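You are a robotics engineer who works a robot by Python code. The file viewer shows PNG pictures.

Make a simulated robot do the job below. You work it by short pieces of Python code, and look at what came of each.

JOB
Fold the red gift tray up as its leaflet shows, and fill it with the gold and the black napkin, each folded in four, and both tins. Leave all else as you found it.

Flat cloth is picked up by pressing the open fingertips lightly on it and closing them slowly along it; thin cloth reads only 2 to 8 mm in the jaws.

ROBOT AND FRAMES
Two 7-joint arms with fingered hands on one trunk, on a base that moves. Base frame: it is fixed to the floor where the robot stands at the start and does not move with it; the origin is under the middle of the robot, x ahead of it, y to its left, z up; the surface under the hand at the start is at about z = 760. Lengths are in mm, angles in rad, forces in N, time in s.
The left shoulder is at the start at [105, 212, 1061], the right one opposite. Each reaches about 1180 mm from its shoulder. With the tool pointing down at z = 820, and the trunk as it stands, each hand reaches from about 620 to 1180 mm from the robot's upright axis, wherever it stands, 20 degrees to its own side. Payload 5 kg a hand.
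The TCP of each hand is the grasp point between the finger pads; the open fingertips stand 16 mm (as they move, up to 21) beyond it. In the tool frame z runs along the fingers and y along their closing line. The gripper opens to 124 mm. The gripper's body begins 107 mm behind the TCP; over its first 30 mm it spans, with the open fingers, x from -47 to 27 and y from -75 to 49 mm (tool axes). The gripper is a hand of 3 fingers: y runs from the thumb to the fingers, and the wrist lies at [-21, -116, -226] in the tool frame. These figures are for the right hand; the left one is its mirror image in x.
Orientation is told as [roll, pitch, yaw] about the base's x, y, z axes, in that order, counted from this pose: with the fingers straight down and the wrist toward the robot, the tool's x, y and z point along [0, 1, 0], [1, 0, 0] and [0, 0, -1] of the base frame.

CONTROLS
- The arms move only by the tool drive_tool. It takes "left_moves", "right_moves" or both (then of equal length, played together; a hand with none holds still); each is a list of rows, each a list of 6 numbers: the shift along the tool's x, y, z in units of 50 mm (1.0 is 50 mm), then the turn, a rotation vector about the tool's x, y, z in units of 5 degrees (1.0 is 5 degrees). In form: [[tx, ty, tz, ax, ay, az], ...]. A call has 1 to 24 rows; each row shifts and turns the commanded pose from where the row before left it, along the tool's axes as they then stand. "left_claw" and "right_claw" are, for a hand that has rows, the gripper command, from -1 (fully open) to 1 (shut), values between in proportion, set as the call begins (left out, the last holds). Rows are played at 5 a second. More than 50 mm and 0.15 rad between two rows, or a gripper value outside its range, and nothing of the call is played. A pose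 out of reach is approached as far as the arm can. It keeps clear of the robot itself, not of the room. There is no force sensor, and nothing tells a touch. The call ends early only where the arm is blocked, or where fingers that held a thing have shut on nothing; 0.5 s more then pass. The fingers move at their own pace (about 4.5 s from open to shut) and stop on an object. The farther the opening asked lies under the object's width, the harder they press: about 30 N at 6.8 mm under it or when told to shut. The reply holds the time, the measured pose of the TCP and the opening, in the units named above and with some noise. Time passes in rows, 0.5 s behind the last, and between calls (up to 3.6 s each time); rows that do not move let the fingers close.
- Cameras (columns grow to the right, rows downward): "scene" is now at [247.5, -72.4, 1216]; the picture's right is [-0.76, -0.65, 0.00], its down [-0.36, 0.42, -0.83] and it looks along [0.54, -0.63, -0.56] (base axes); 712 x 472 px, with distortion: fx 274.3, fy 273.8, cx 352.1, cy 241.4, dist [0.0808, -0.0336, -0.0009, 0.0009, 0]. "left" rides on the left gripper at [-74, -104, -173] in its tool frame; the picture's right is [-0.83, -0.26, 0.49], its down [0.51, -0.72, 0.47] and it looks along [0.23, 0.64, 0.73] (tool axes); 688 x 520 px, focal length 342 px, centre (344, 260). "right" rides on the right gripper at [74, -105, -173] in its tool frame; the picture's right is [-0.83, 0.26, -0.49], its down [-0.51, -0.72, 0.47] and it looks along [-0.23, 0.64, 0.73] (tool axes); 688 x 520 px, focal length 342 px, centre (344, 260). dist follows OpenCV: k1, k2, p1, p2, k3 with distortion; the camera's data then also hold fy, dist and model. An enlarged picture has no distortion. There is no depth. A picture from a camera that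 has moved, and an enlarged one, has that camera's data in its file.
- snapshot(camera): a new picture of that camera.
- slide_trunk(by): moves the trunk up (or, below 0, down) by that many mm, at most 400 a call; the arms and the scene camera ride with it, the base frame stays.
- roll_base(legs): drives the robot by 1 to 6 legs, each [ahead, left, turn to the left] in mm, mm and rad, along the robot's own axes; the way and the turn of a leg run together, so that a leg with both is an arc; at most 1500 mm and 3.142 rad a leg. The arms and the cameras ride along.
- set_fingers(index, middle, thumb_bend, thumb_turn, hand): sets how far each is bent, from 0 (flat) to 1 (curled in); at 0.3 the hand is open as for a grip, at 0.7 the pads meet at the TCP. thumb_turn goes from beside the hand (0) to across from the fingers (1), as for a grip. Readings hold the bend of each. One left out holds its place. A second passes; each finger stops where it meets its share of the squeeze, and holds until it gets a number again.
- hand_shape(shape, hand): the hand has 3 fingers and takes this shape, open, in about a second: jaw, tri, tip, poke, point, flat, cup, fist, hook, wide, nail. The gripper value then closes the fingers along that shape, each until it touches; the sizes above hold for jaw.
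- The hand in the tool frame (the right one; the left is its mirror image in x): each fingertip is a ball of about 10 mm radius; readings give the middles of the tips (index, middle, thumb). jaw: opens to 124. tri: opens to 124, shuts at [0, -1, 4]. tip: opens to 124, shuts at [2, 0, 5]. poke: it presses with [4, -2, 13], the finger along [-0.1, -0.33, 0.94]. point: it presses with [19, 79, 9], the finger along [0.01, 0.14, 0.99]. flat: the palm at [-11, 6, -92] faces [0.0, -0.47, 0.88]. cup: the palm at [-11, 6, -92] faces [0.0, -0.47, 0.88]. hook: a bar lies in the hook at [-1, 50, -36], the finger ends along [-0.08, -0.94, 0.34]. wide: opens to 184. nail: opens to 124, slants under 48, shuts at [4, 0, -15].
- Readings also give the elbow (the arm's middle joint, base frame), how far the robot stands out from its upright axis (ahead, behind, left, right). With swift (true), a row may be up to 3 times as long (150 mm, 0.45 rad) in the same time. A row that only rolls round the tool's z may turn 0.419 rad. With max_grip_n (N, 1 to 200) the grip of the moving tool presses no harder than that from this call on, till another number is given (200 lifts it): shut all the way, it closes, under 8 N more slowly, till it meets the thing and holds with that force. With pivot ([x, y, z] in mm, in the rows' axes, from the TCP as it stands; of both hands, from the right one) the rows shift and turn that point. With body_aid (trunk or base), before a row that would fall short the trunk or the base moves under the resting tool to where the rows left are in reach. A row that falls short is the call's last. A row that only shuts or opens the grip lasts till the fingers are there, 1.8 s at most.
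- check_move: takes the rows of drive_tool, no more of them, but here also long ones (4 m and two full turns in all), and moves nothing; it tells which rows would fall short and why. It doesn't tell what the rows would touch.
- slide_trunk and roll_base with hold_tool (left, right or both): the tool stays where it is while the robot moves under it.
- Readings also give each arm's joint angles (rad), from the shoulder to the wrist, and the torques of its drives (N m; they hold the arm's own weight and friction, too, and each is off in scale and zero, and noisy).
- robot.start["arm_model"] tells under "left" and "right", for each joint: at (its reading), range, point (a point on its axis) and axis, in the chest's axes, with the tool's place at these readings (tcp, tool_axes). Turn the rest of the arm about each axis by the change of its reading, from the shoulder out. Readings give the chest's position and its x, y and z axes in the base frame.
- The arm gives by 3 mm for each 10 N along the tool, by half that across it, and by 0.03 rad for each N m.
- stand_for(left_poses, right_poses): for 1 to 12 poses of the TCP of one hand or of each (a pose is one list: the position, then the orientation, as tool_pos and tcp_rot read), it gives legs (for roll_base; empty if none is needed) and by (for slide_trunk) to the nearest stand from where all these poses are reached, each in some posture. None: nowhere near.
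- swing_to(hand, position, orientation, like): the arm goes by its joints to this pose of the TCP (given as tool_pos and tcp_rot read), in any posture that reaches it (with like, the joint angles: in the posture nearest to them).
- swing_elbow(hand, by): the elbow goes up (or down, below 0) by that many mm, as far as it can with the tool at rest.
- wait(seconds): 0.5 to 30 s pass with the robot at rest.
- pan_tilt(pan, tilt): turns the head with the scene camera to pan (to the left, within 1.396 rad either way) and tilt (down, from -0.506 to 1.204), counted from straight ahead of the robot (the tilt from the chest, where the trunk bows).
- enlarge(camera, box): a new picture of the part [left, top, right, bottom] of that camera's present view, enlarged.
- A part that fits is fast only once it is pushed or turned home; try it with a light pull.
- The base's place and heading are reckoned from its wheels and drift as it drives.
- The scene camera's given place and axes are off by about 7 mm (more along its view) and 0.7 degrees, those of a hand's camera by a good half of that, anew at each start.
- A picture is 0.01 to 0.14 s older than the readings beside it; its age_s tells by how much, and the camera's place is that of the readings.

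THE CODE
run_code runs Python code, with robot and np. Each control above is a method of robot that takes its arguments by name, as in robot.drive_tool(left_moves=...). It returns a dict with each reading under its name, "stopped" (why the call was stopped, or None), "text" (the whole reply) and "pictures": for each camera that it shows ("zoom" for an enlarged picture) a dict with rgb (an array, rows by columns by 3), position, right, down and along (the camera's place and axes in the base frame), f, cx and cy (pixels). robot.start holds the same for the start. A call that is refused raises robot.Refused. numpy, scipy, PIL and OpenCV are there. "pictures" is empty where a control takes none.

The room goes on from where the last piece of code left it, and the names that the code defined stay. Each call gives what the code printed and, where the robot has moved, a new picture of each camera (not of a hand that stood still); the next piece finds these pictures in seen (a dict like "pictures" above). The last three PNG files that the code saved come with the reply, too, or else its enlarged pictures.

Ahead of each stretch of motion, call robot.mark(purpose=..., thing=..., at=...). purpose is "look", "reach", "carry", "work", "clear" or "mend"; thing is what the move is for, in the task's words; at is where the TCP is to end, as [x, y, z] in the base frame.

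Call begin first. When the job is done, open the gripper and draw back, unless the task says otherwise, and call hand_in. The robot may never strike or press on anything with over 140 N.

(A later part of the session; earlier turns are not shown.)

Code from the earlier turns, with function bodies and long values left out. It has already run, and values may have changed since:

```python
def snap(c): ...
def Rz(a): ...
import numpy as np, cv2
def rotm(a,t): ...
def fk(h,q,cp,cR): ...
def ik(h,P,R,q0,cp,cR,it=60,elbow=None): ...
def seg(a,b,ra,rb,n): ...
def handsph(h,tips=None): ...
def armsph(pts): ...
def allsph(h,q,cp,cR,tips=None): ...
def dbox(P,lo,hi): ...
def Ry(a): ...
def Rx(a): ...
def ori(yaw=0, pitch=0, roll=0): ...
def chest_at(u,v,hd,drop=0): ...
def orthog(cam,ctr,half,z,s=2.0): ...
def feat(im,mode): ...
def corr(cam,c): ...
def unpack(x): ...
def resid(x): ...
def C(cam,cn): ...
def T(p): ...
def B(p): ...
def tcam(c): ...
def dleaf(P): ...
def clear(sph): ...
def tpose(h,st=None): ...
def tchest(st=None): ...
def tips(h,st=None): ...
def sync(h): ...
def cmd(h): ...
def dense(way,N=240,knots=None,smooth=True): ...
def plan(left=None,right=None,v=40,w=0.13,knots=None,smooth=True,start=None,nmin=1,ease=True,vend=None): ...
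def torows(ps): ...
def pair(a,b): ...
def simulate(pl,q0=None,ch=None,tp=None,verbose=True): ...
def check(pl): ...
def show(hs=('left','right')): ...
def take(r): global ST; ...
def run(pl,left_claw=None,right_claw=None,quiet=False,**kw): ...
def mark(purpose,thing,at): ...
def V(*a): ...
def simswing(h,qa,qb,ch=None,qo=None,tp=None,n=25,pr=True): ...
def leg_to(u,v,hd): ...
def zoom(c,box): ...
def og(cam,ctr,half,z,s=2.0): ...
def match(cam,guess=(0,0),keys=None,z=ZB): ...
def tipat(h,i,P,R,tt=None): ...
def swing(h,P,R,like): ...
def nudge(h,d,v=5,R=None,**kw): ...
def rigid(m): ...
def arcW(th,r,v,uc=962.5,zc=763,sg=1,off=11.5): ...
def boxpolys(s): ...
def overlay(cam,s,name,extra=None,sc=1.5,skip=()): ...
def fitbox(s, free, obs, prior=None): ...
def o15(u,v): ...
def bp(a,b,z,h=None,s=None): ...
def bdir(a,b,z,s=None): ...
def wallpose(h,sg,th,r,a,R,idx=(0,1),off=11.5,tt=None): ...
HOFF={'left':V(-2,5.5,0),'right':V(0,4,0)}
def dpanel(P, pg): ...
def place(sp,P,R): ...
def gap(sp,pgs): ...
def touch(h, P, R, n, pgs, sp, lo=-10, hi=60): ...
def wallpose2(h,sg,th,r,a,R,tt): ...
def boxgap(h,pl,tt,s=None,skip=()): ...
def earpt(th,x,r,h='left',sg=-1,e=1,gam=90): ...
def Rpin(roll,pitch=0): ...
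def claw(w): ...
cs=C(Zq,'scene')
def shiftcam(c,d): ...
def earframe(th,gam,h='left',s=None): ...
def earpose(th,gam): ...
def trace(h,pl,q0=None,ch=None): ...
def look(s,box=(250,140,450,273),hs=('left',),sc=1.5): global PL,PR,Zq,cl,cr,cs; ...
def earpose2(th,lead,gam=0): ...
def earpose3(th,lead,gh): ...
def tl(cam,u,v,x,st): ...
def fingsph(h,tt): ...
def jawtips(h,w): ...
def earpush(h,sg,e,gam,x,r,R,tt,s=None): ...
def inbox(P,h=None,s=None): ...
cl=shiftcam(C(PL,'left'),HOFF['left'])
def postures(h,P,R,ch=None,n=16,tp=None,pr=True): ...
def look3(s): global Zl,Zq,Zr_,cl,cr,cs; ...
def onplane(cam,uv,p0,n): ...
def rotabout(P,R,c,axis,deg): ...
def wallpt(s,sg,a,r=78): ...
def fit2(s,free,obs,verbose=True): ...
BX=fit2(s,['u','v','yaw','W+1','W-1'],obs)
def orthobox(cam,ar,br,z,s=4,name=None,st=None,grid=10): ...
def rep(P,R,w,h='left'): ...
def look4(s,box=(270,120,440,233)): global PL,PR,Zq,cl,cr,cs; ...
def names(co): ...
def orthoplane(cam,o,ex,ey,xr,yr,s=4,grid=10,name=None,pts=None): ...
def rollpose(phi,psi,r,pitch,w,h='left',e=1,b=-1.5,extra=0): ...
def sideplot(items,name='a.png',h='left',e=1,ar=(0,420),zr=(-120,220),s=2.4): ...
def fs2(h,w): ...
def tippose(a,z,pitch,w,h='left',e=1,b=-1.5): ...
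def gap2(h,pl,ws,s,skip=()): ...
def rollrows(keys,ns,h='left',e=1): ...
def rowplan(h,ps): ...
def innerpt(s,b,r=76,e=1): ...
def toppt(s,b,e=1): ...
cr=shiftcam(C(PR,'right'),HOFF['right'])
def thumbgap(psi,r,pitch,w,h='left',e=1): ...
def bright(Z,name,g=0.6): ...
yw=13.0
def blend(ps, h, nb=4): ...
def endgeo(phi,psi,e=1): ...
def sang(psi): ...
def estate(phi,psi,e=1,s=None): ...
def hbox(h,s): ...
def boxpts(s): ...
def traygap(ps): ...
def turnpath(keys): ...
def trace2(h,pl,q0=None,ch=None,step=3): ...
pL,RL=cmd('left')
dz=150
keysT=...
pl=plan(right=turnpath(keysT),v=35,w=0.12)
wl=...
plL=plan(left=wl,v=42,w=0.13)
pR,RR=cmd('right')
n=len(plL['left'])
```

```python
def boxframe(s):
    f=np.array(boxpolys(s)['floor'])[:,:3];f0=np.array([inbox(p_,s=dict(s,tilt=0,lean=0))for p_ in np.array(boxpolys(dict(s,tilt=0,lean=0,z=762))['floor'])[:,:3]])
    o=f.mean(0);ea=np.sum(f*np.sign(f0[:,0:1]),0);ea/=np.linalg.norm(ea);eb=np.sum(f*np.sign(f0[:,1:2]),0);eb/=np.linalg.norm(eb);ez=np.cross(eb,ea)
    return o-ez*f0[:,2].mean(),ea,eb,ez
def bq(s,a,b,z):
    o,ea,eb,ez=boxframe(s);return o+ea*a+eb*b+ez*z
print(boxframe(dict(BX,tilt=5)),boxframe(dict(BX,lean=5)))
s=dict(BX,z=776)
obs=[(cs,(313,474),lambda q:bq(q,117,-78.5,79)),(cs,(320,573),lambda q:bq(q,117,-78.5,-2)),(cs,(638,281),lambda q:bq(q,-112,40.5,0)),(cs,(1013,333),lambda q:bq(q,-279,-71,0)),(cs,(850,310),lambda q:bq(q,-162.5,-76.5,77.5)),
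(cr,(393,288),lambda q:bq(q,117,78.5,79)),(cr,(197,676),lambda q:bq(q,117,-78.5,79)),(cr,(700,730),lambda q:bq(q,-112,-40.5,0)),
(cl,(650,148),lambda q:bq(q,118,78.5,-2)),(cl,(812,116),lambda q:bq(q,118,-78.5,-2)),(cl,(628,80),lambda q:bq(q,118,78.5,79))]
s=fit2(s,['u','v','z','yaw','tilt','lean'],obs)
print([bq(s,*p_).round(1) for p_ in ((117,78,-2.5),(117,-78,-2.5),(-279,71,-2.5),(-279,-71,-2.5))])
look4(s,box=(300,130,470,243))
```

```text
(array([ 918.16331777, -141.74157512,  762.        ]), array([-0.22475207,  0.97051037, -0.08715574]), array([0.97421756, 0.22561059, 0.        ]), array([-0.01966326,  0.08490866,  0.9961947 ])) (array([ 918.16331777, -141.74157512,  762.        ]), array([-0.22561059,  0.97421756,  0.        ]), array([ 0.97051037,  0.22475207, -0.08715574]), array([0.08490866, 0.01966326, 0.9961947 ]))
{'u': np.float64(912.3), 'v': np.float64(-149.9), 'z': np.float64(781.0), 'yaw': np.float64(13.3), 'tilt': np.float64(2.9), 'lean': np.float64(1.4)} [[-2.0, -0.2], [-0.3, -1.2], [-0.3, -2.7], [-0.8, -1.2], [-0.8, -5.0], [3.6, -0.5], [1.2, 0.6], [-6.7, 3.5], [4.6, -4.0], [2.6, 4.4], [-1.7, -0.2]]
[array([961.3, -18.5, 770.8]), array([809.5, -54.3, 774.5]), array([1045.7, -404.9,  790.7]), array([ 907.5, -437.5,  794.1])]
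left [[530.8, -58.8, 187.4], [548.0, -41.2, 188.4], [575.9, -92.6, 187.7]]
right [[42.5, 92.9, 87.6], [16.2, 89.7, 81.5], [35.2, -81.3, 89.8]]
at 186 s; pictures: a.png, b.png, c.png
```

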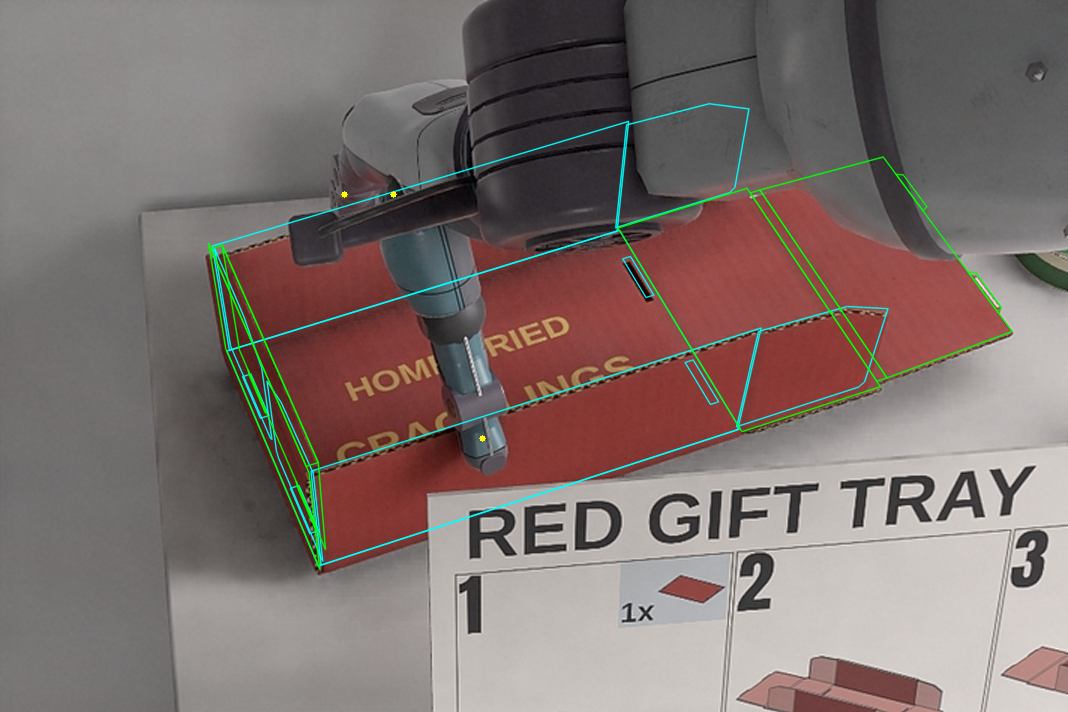

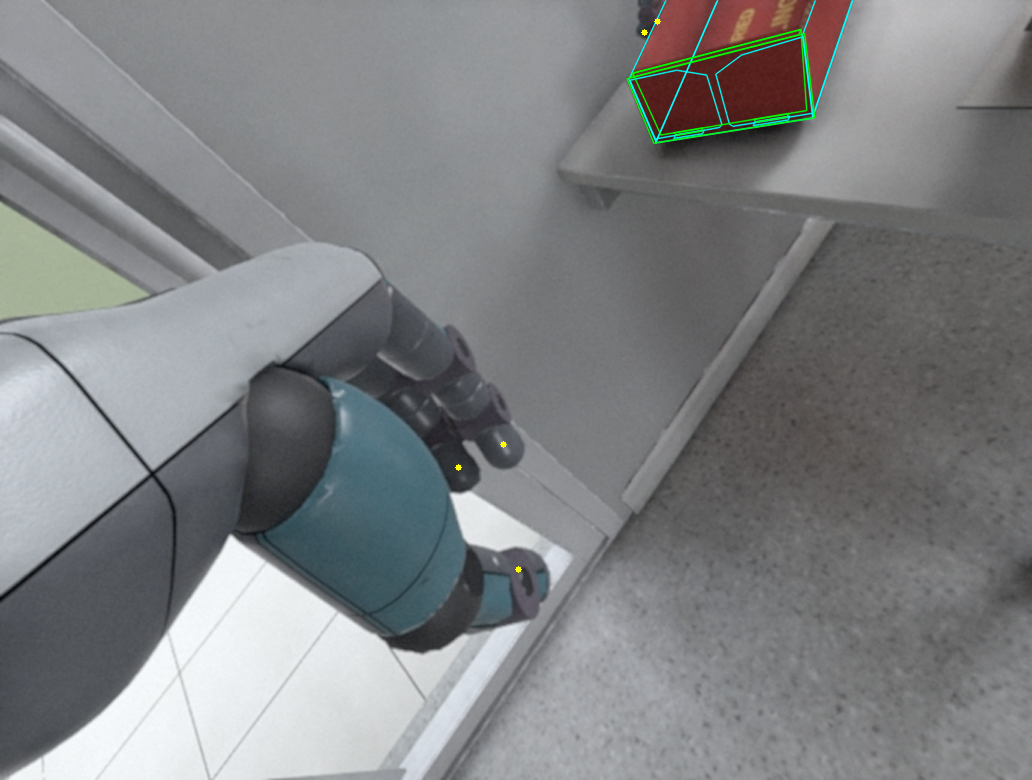

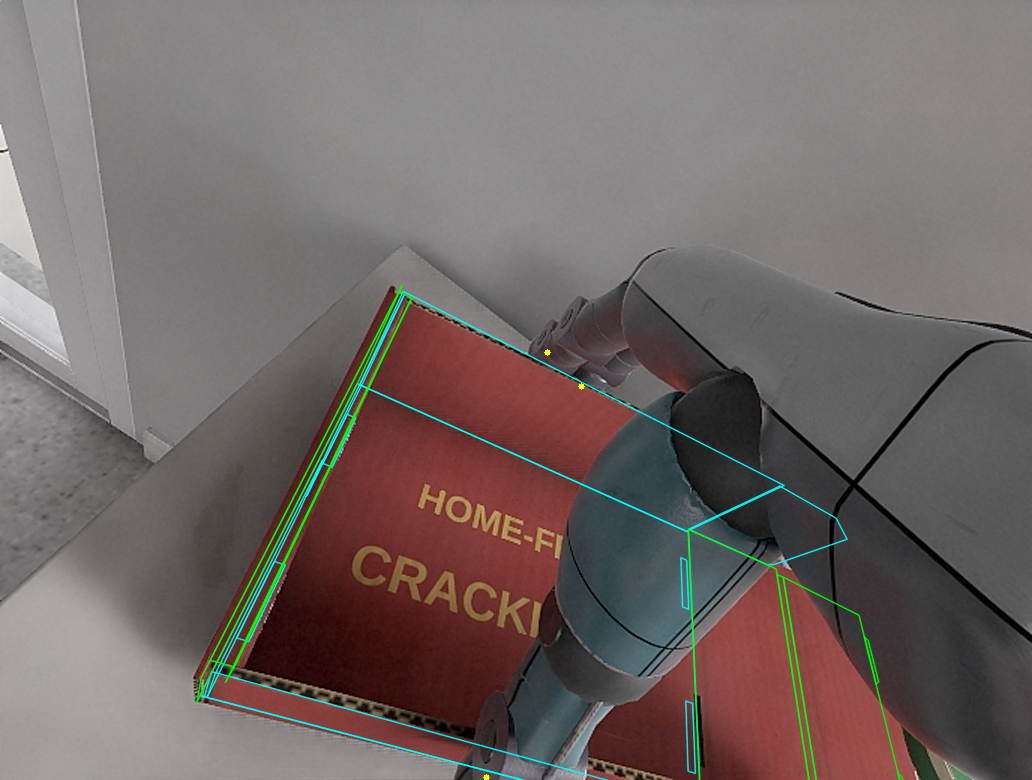

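```python
SH=dict(s);pR,RR=cmd('right')
BP=boxpts(SH)+HOFF['right'];BPt=(BP-pR)@RR
def holdpose(s0,s1,P,R,h='right'):
    o0,*f0=boxframe(s0);o1,*f1=boxframe(s1);Q=np.array(f1).T@np.array(f0)
    return o1+Q@(P-HOFF[h]-o0)+HOFF[h],Q@R
goal=dict(SH,u=872,v=-160,z=762,yaw=189,tilt=0,lean=0)
Pg,Rg=holdpose(SH,goal,pR,RR);print(Pg.round(1))
dz=150
keysT=[(900,-100,885,3),(850,-45,890+dz*0.55,16),(788,15,895+dz*0.92,40),(750,52,900+dz,70),(748,58,900+dz,95),(785,42,895+dz*0.92,125),(835,-35,880+dz*0.7,153)]
ways=turnpath(keysT)+[(Pg+V(-8,35,55),Rz(np.radians(-4))@Rg),(Pg+V(0,0,8),Rg)]
plT=plan(right=ways,v=33,w=0.11);print(len(plT['right']),np.min(traygap(plT['right']),0));simulate(plT);trace2('right',plT,step=4)
print([round(np.linalg.norm((P+BPt@R.T)-tips('left')[1],axis=1).min()) for P,R in plT['right']])
print(check({'right':[cmd('right')]+ways})['text'][:100])
```

```text
[ 872.8 -192.   832.8]
36 [21 25]
sim right 35 rows {'leaf': 55, 'table': 68, 'wall': 46, 'err': 0, 'dq': 3} q [ 1.55  0.39 -1.95  1.05  1.96 -1.68 -2.59] elbow [ 663. -368. 1265.]
between arms 182
0 [1.65, 0.66, -2.05, 1.77, 0.61, -0.83, 1.45] el [ 613. -486. 1312.] e 0.0 0.000
4 [1.82, 0.67, -2.05, 1.96, 0.76, -0.82, 1.28] el [ 613. -492. 1379.] e 0.0 0.000
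8 [1.98, 0.63, -2.1, 2.06, 1.0, -0.63, 0.91] el [ 617. -475. 1443.] e 0.0 0.000
12 [2.1, 0.54, -2.2, 2.03, 1.52, -0.4, 0.21] el [ 626. -438. 1493.] e 0.0 0.000
16 [1.91, 0.57, -1.97, 1.9, 2.0, -0.66, -0.66] el [ 637. -448. 1419.] e 0.0 0.000
20 [1.78, 0.51, -1.82, 1.7, 2.19, -1.01, -1.2] el [ 654. -421. 1371.] e 0.0 0.000
24 [1.72, 0.42, -1.79, 1.46, 2.24, -1.36, -1.68] el [ 669. -383. 1343.] e 0.0 0.000
28 [1.66, 0.4, -1.84, 1.26, 2.14, -1.62, -2.14] el [ 671. -373. 1317.] e 0.0 0.000
32 [1.59, 0.39, -1.93, 1.11, 2.0, -1.69, -2.5] el [ 665. -372. 1280.] e 0.0 0.000
34 [1.55, 0.39, -1.95, 1.05, 1.96, -1.68, -2.59] el [ 663. -368. 1265.] e 0.0 0.000 
 max err 0.0 max dq/row 0.27
[437, 433, 423, 400, 375, 349, 324, 298, 276, 262, 253, 248, 247, 250, 256, 264, 272, 263, 245, 229, 217, 208, 199, 183, 172, 168, 153, 141, 143, 161, 186, 216, 249, 280, 303, 316]
check: every row is in reach
right fingertips at the last pose, as now bent (base frame): [[677.0, -460.0, 845.0], [684.0, -435.0, 839.0], [849.0, -484.0, 844.0]]
every row is in reach
right fingertips at the last pose, as now bent (base frame): [[677.0, -460.0,
at 186 s; pictures: scene
```

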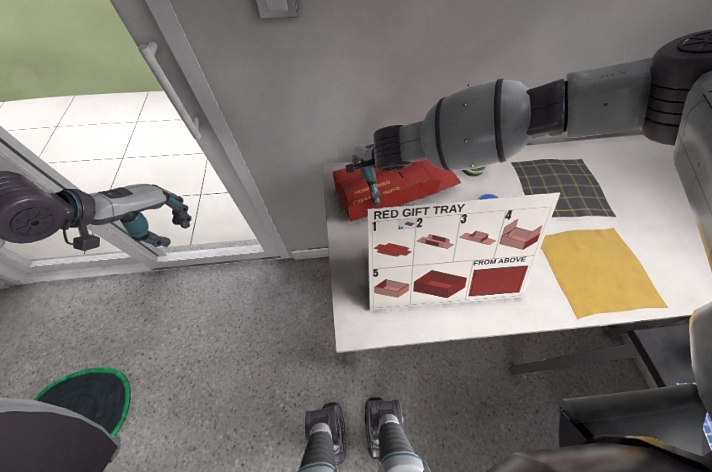

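```python
S0=snap('scene');c0=C(S0,'scene')
for uv in ((197,135),(146,48),(156,45),(200,122),(292,256),(262,252),(228,150)):
    print(uv,[onplane(c0,uv,V(u_,0,0),V(1,0,0)).round(0).tolist() for u_ in (1040,1105,1160)])
tipsT=np.array([ (P+BPt@R.T)[np.argmax((P+BPt@R.T)[:,0])] for P,R in plT['right']]);print(tipsT.round(0)[8:30:2].tolist())
tipsV=np.array([ (P+BPt@R.T)[np.argmax((P+BPt@R.T)[:,1])] for P,R in plT['right']]);print(tipsV.round(0)[16:32:2].tolist())
bright(zoom('scene',[100,20,340,280]),'a.png',0.8)
```

```text
(197, 135) [[1040.0, 371.0, 948.0], [1105.0, 405.0, 898.0], [1160.0, 434.0, 854.0]]
(146, 48) [[1040.0, 368.0, 1175.0], [1105.0, 402.0, 1145.0], [1160.0, 431.0, 1119.0]]
(156, 45) [[1040.0, 344.0, 1180.0], [1105.0, 376.0, 1150.0], [1160.0, 403.0, 1125.0]]
(200, 122) [[1040.0, 343.0, 990.0], [1105.0, 374.0, 943.0], [1160.0, 401.0, 903.0]]
(292, 256) [[1040.0, 256.0, 126.0], [1105.0, 280.0, 1.0], [1160.0, 300.0, -104.0]]
(262, 252) [[1040.0, 399.0, 206.0], [1105.0, 435.0, 88.0], [1160.0, 466.0, -12.0]]
(228, 150) [[1040.0, 307.0, 888.0], [1105.0, 336.0, 832.0], [1160.0, 360.0, 784.0]]
[[1078.0, -170.0, 969.0], [1084.0, -84.0, 984.0], [1081.0, 1.0, 993.0], [1074.0, 64.0, 997.0], [1074.0, 30.0, 999.0], [1074.0, 85.0, 1000.0], [1070.0, 150.0, 996.0], [1062.0, 207.0, 987.0], [1041.0, 248.0, 975.0], [1013.0, 259.0, 954.0], [976.0, 246.0, 921.0]]
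[[1058.0, 154.0, 996.0], [1029.0, 219.0, 996.0], [998.0, 272.0, 993.0], [965.0, 311.0, 984.0], [924.0, 329.0, 971.0], [882.0, 313.0, 950.0], [854.0, 273.0, 919.0], [823.0, 220.0, 875.0]]
at 186 s; pictures: a.png
```

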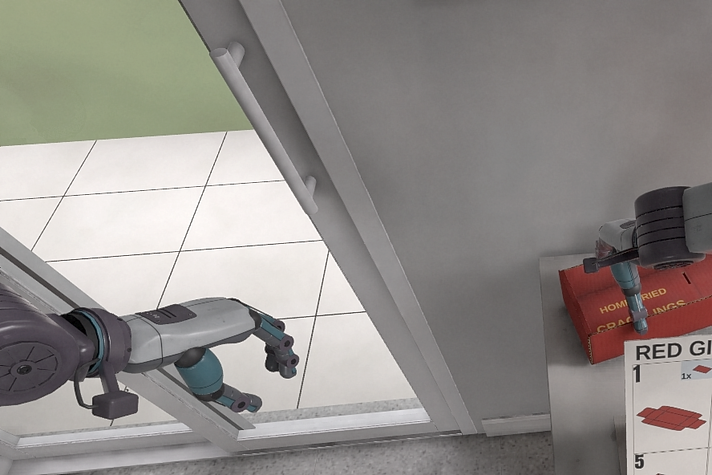

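```python
keysT=[(895,-95,885,2),(842,-38,890+dz*0.55,15),(778,24,895+dz*0.92,39),(745,58,900+dz,70),(745,62,900+dz,95),(783,45,895+dz*0.92,125),(835,-32,880+dz*0.7,153)]
ways=turnpath(keysT)+[(Pg+V(-8,35,55),Rz(np.radians(-4))@Rg),(Pg+V(0,0,8),Rg)]
plT=plan(right=ways,v=33,w=0.11);print(len(plT['right']),np.min(traygap(plT['right']),0));simulate(plT)
mark('carry','red gift tray',Pg)
run(plT)
NB=dict(u=872,v=-160,z=770,yaw=9,tilt=0,lean=0,**{'W+1':90,'W-1':90,'O-1':90,'S-1':90,'I-1':90,'E+1-1':90,'E-1-1':90})
look4(NB,box=(270,130,470,263))
```

```text
36 [31 27]
sim right 35 rows {'leaf': 48, 'table': 68, 'wall': 46, 'err': 0, 'dq': 3} q [ 1.55  0.39 -1.95  1.05  1.96 -1.68 -2.59] elbow [ 663. -368. 1265.]
between arms 178
right tcp [ 873.7 -192.1  840.3] off cmd [ 0.9 -0.  -0.5] [-0.  -0.2 -0.1] w 159.2 fingers bend [0.22, 0.25, 0.04, 1.0]
   tips [[791.2, -208.1, 845.1], [790.0, -182.3, 839.1], [960.8, -174.1, 843.2]] tool [[9.9, 83.6, -2.4], [-16.2, 82.7, 2.3], [-11.1, -88.1, -5.5]]
   q [1.55, 0.39, -1.94, 1.04, 1.95, -1.69, -2.58] tq [44.1, 3.5, 13.8, -5.4, 0.8, -1.7, 1.0] elbow [ 662. -368. 1262.] {'leaf': 77, 'table': 69, 'wall': 46}
t 194.1 between arms 273 stopped None
left [[528.9, -57.5, 188.6], [547.4, -41.3, 189.6], [571.3, -94.6, 188.9]]
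right [[-38.8, -88.0, 80.1], [-13.1, -85.1, 74.1], [-31.7, 84.9, 78.2]]
at 194 s; pictures: scene, right, a.png, b.png, c.png
```

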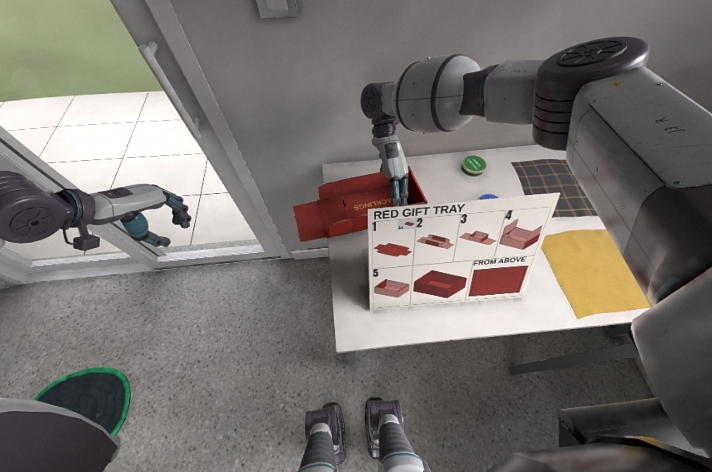

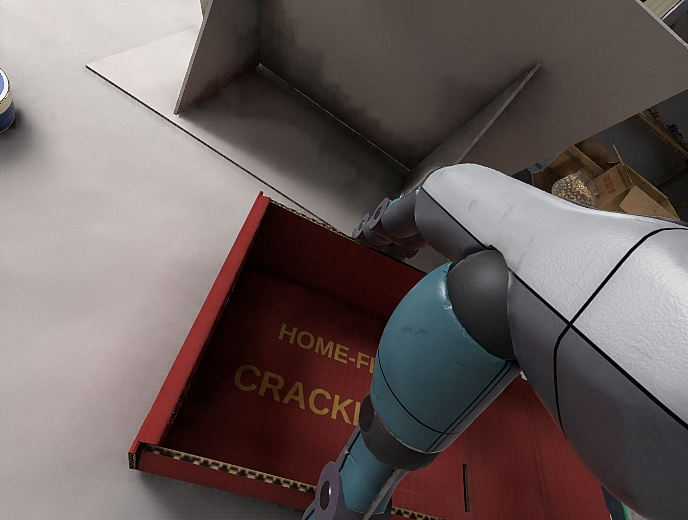

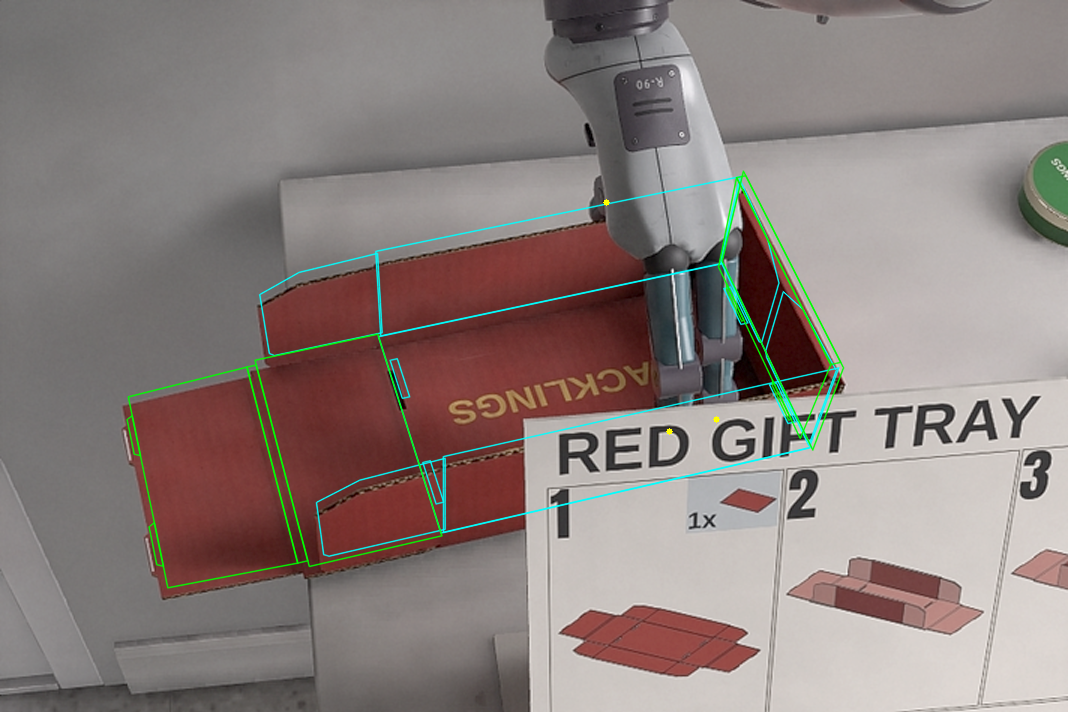

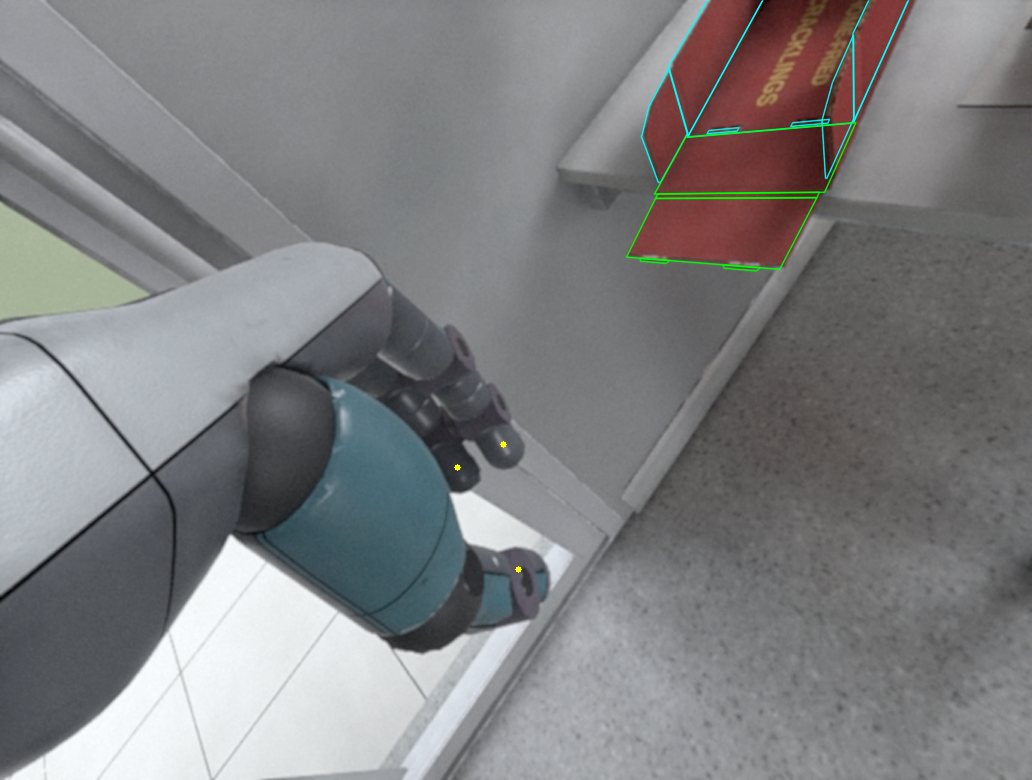

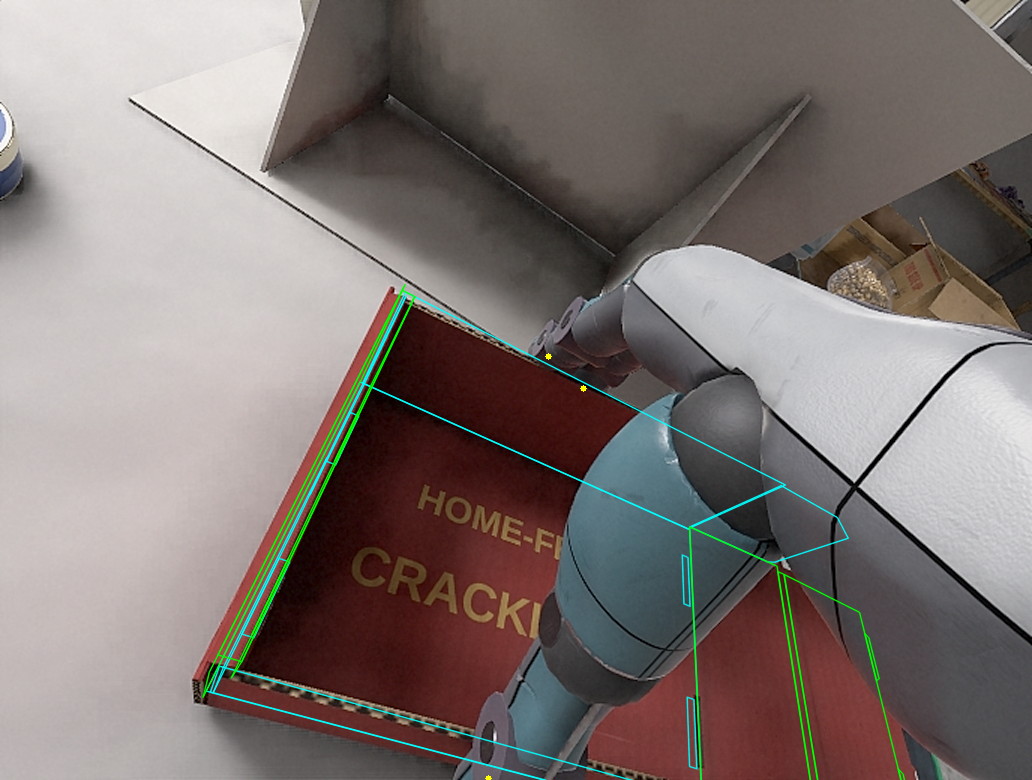

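```python
BX.clear();BX.update(NB);BX['z']=762;yw=9.0
mark('carry','red gift tray',Pg)
nudge('right',V(0,0,-9),v=4)
look4(BX,box=(270,150,440,263))
```

```text
right tcp [ 873.7 -191.1  835. ] off cmd [0.9 0.9 3.2] [ 0.  -0.5 -0.2] w 159.6 fingers bend [0.22, 0.25, 0.03, 1.0]
   tips [[790.0, -207.2, 839.1], [790.0, -181.2, 833.4], [960.7, -172.7, 840.0]] tool [[10.0, 84.7, -2.1], [-16.2, 82.7, 2.3], [-11.6, -88.0, -7.2]]
   q [1.54, 0.38, -1.93, 1.04, 1.94, -1.68, -2.59] tq [39.1, 1.5, 11.4, -4.3, 0.7, -0.2, 0.5] elbow [ 662. -367. 1258.] {'leaf': 76, 'table': 62, 'wall': 47}
t 195.1 between arms 273 stopped None
left [[529.1, -58.3, 187.3], [547.6, -42.0, 188.2], [571.5, -95.4, 187.7]]
right [[-37.7, -89.0, 74.1], [-12.0, -84.9, 68.4], [-30.4, 85.0, 75.0]]
at 195 s; pictures: scene, right, a.png, b.png, c.png
```

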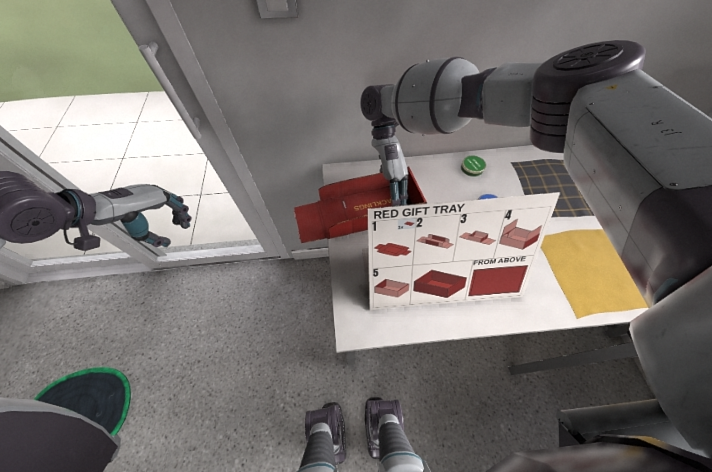

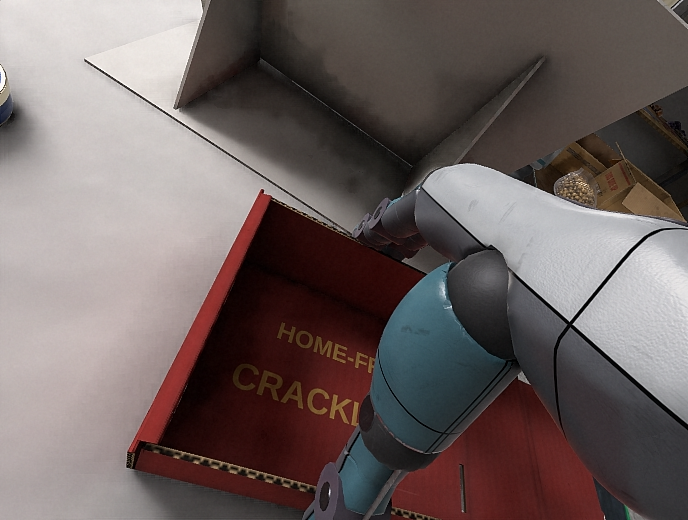

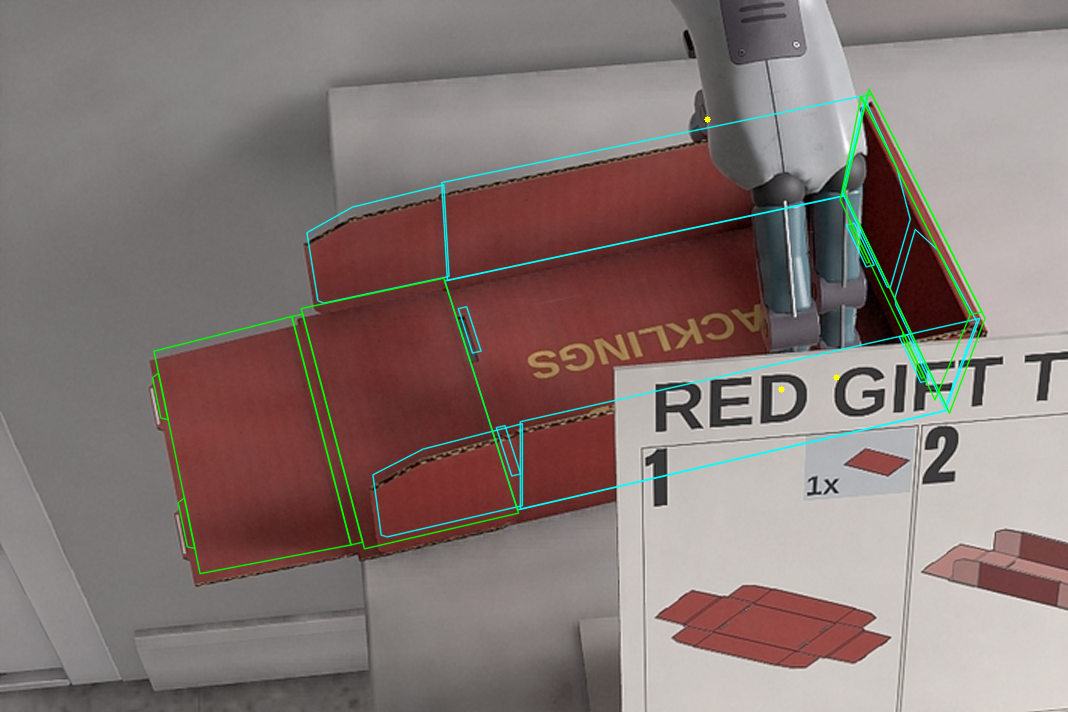

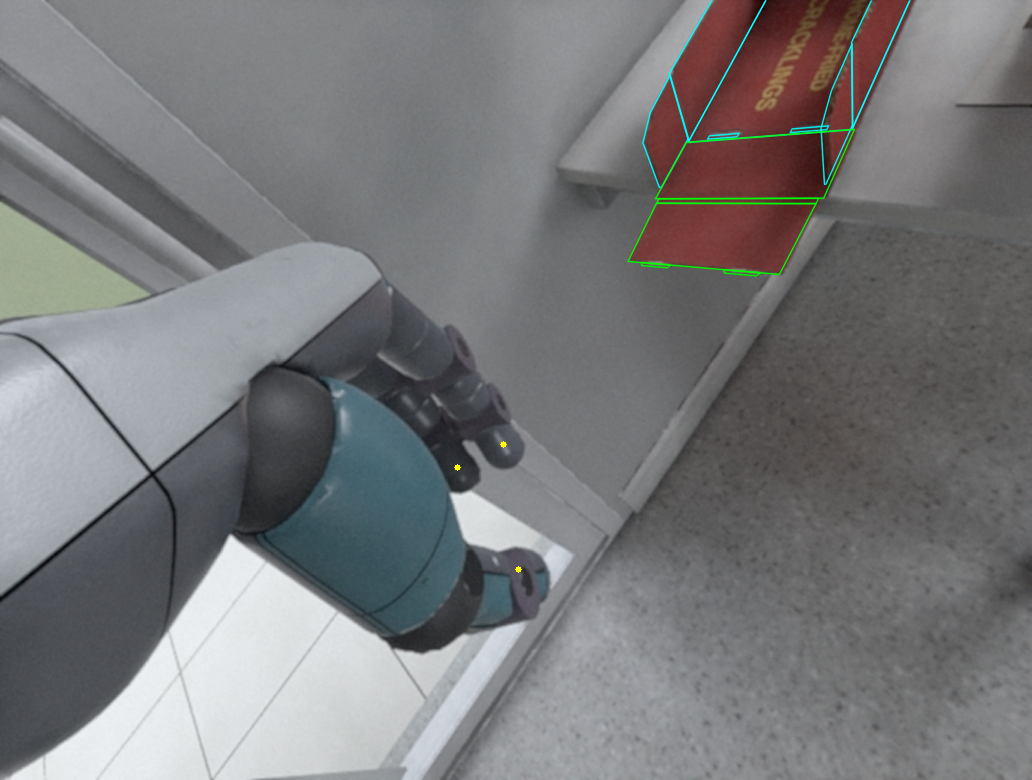

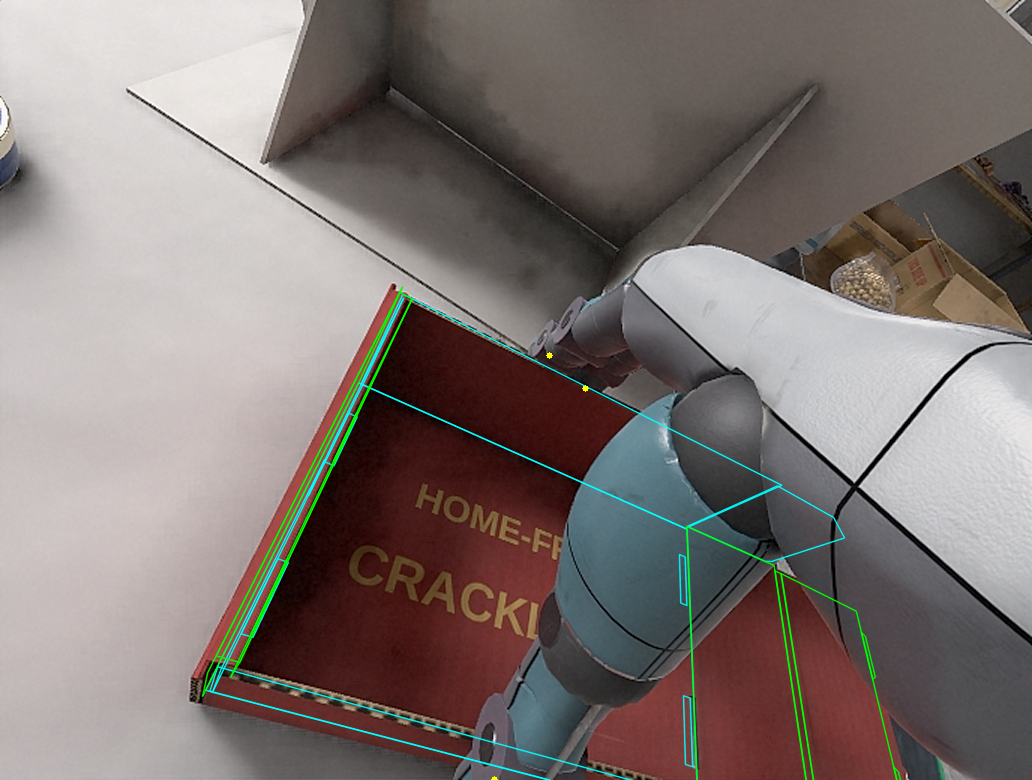

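```python
obs=[(cs,(150,362),lambda q:bq(q,279,71,0)),(cs,(195,583),lambda q:bq(q,279,-71,0)),(cs,(359,557),lambda q:bq(q,197,-78.5,0)),(cs,(305,245),lambda q:bq(q,187.5,76.5,53)),(cs,(372,488),lambda q:bq(q,187.5,-76.5,53)),(cs,(872,102),lambda q:bq(q,-117,78.5,79)),(cs,(986,327),lambda q:bq(q,-117,-78.5,79)),
(cl,(632,257),lambda q:bq(q,279,71,0)),(cl,(783,270),lambda q:bq(q,279,-71,0)),(cl,(726,133),lambda q:bq(q,112,40.5,0)),(cl,(812,126),lambda q:bq(q,112,-40.5,0))]
s=fit2(BX,['u','v','yaw','tilt'],obs);s=fit2(BX,['u','v','yaw'],obs);BX.update(s);yw=BX['yaw']
def widetips(w):
    y=w/2+9;z=np.interp(w,[124,150,184],[4.5,-3,-18]);return np.array([[-9,y,z],[16,y,z],[0,-y-1.5,z-1.5]])
def earpose(a,w,ztip=62,b=0):
    R=ori(yw,0);return bp(a,b,ztip+widetips(w)[0][2],'left'),R
def earang(a,w,sg,rad=12.5):
    # angle of an ear touched by the nearest fingertip
    c=np.array([a+(-9 if sg>0 else 0)-114.5,76.5-(w/2+10)]);d=np.linalg.norm(c)
    return round(np.degrees(np.arctan2(c[1],c[0])+np.arcsin(min(1,rad/d)))),round(np.sqrt(max(0,d*d-rad*rad)))
for a,w in ((160,184),(160,160),(160,130),(155,100),(145,75),(130,56),(110,56),(90,68),(72,82)): print(a,w,earang(a,w,1),earang(a,w,-1))
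P0,Q0=earpose(160,184,66)
wl=[(bp(290,-15,150,'left'),ori(-5,0)),(P0+bdir(12,0,42),Q0)]
plL=plan(left=wl,v=42);print(len(plL['left']));simulate(plL);trace2('left',plL,step=5)
pl=plan(left=wl+[(P0,Q0),earpose(150,90),earpose(128,56),earpose(72,82,58)],v=42);simulate(pl);trace2('left',pl,step=50)
```

```text
{'u': np.float64(866.8), 'v': np.float64(-158.8), 'yaw': np.float64(9.3), 'tilt': np.float64(-1.3)} [[-0.6, -4.5], [0.8, -2.4], [1.8, -1.3], [1.3, 0.9], [1.4, 0.7], [-1.6, -1.3], [0.2, 1.2], [-2.2, 2.1], [2.3, 1.2], [0.6, 2.2], [2.6, 1.5]]
{'u': np.float64(867.3), 'v': np.float64(-160.5), 'yaw': np.float64(8.7)} [[2.5, -3.5], [2.3, -1.9], [2.7, -1.0], [2.5, 1.9], [1.1, 1.4], [-0.1, -2.8], [0.5, 0.4], [-1.6, 4.3], [0.1, 4.6], [0.7, 3.0], [1.7, 3.1]]
160 184 (-19, 43) (-15, 51)
160 160 (-2, 37) (-1, 46)
160 130 (22, 34) (18, 44)
155 100 (48, 33) (39, 42)
145 75 (74, 34) (61, 40)
130 56 (99, 37) (86, 40)
110 56 (127, 39) (115, 37)
90 68 (151, 45) (145, 39)
72 82 (166, 56) (164, 48)
13
sim left 12 rows {'leaf': 35, 'table': 70, 'wall': 207, 'err': 0, 'dq': 1} q [ 0.73  0.43 -0.96  1.85  0.12 -1.53  1.12] elbow [474. 378. 998.]
between arms 119
0 [0.55, 1.44, -0.76, 2.14, 1.07, -0.69, 0.3] el [ 276.  677. 1296.] e 0.0 0.000
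5 [0.68, 0.9, -0.81, 2.13, 0.54, -1.25, 0.79] el [ 394.  566. 1102.] e 0.0 0.000
10 [0.73, 0.46, -0.95, 1.88, 0.15, -1.52, 1.09] el [ 470.  393. 1003.] e 0.0 0.000
11 [0.73, 0.43, -0.96, 1.85, 0.12, -1.53, 1.12] el [474. 378. 998.] e 0.0 0.000 
 max err 0.0 max dq/row 0.13
sim left 15 rows {'leaf': 0, 'table': 42, 'wall': 192, 'err': 0, 'dq': 1} q [ 0.77  0.24 -1.03  1.66  0.04 -1.51  1.16] elbow [500. 289. 986.]
between arms 37
0 [0.55, 1.44, -0.76, 2.14, 1.06, -0.7, 0.31] el [ 277.  677. 1294.] e 0.0 0.000
14 [0.77, 0.24, -1.03, 1.66, 0.04, -1.51, 1.16] el [500. 289. 986.] e 0.0 0.000 
 max err 0.0 max dq/row 0.14
at 195 s; pictures: none, as the robot has not moved
```

```python
def earpose(a,w,ztip=62,b=0,roll=-22):
    R=ori(yw,0,roll);return bp(a,b,ztip,'left')-R[:,2]*widetips(w)[0][2],R
P0,Q0=earpose(158,184,66)
print([inbox(P0+Q0@t,'left').round(0) for t in widetips(184)])
wl=[(bp(300,-15,140,'left'),ori(-5,0,-12)),(P0+bdir(18,0,40),Q0)]
plL=plan(left=wl,v=42);print(len(plL['left']));simulate(plL);trace2('left',plL,step=50)
pl=plan(left=wl+[(P0,Q0),earpose(150,90),earpose(128,56),earpose(72,82,56)],v=42);simulate(pl);trace2('left',pl,step=50)
```

```text
[array([150., 101.,  69.]), array([173., 101.,  60.]), array([ 159., -102.,   67.])]
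13
sim left 12 rows {'leaf': 60, 'table': 65, 'wall': 213, 'err': 0, 'dq': 1} q [ 0.59  0.52 -0.81  1.9   0.25 -1.16  1.21] elbow [413. 421. 984.]
between arms 165
0 [0.55, 1.44, -0.76, 2.13, 1.09, -0.68, 0.29] el [ 276.  677. 1296.] e 0.0 0.000
11 [0.59, 0.52, -0.81, 1.9, 0.25, -1.16, 1.21] el [413. 421. 984.] e 0.0 0.000 
 max err 0.0 max dq/row 0.12
sim left 15 rows {'leaf': 28, 'table': 36, 'wall': 198, 'err': 0, 'dq': 1} q [ 0.62  0.34 -0.88  1.75  0.13 -1.16  1.24] elbow [439. 338. 961.]
between arms 81
0 [0.55, 1.44, -0.76, 2.13, 1.09, -0.68, 0.29] el [ 276.  677. 1294.] e 0.0 0.000
14 [0.62, 0.34, -0.88, 1.75, 0.13, -1.16, 1.24] el [439. 338. 961.] e 0.0 0.000 
 max err 0.0 max dq/row 0.13
at 195 s; pictures: none, as the robot has not moved
```

```python
mark('reach','ears of the red gift tray',P0)
take(robot.hand_shape(shape='wide',hand='left'))
run(plL)
look4(BX,box=(250,130,440,256))
```

```text
left tcp [839.2   9.5 844.9] off cmd [ 0.1 -1.9 -0.4] [-0.1 -0.1 -0.3] w 183.0 wide bend [0.14, 0.16, 0.0, 1.0]
   tips [[939.2, 23.3, 865.5], [936.0, 45.8, 855.7], [735.5, 1.3, 862.0]] tool [[-8.7, 101.0, -18.5], [16.1, 101.1, -18.0], [0.2, -103.7, -18.8]]
   q [0.6, 0.52, -0.82, 1.9, 0.26, -1.15, 1.22] tq [30.3, 3.0, 15.8, 16.9, -1.3, 1.4, -0.0] elbow [417. 422. 986.] {'leaf': 58, 'table': 86, 'wall': 150}
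t 198.9 between arms 166 stopped None
left [[165.8, 100.8, 109.5], [188.6, 101.0, 99.7], [175.1, -103.9, 106.0]]
right [[-38.4, -83.5, 75.0], [-12.8, -80.1, 68.5], [-30.2, 89.9, 75.1]]
at 199 s; pictures: scene, left, a.png, b.png, c.png
```

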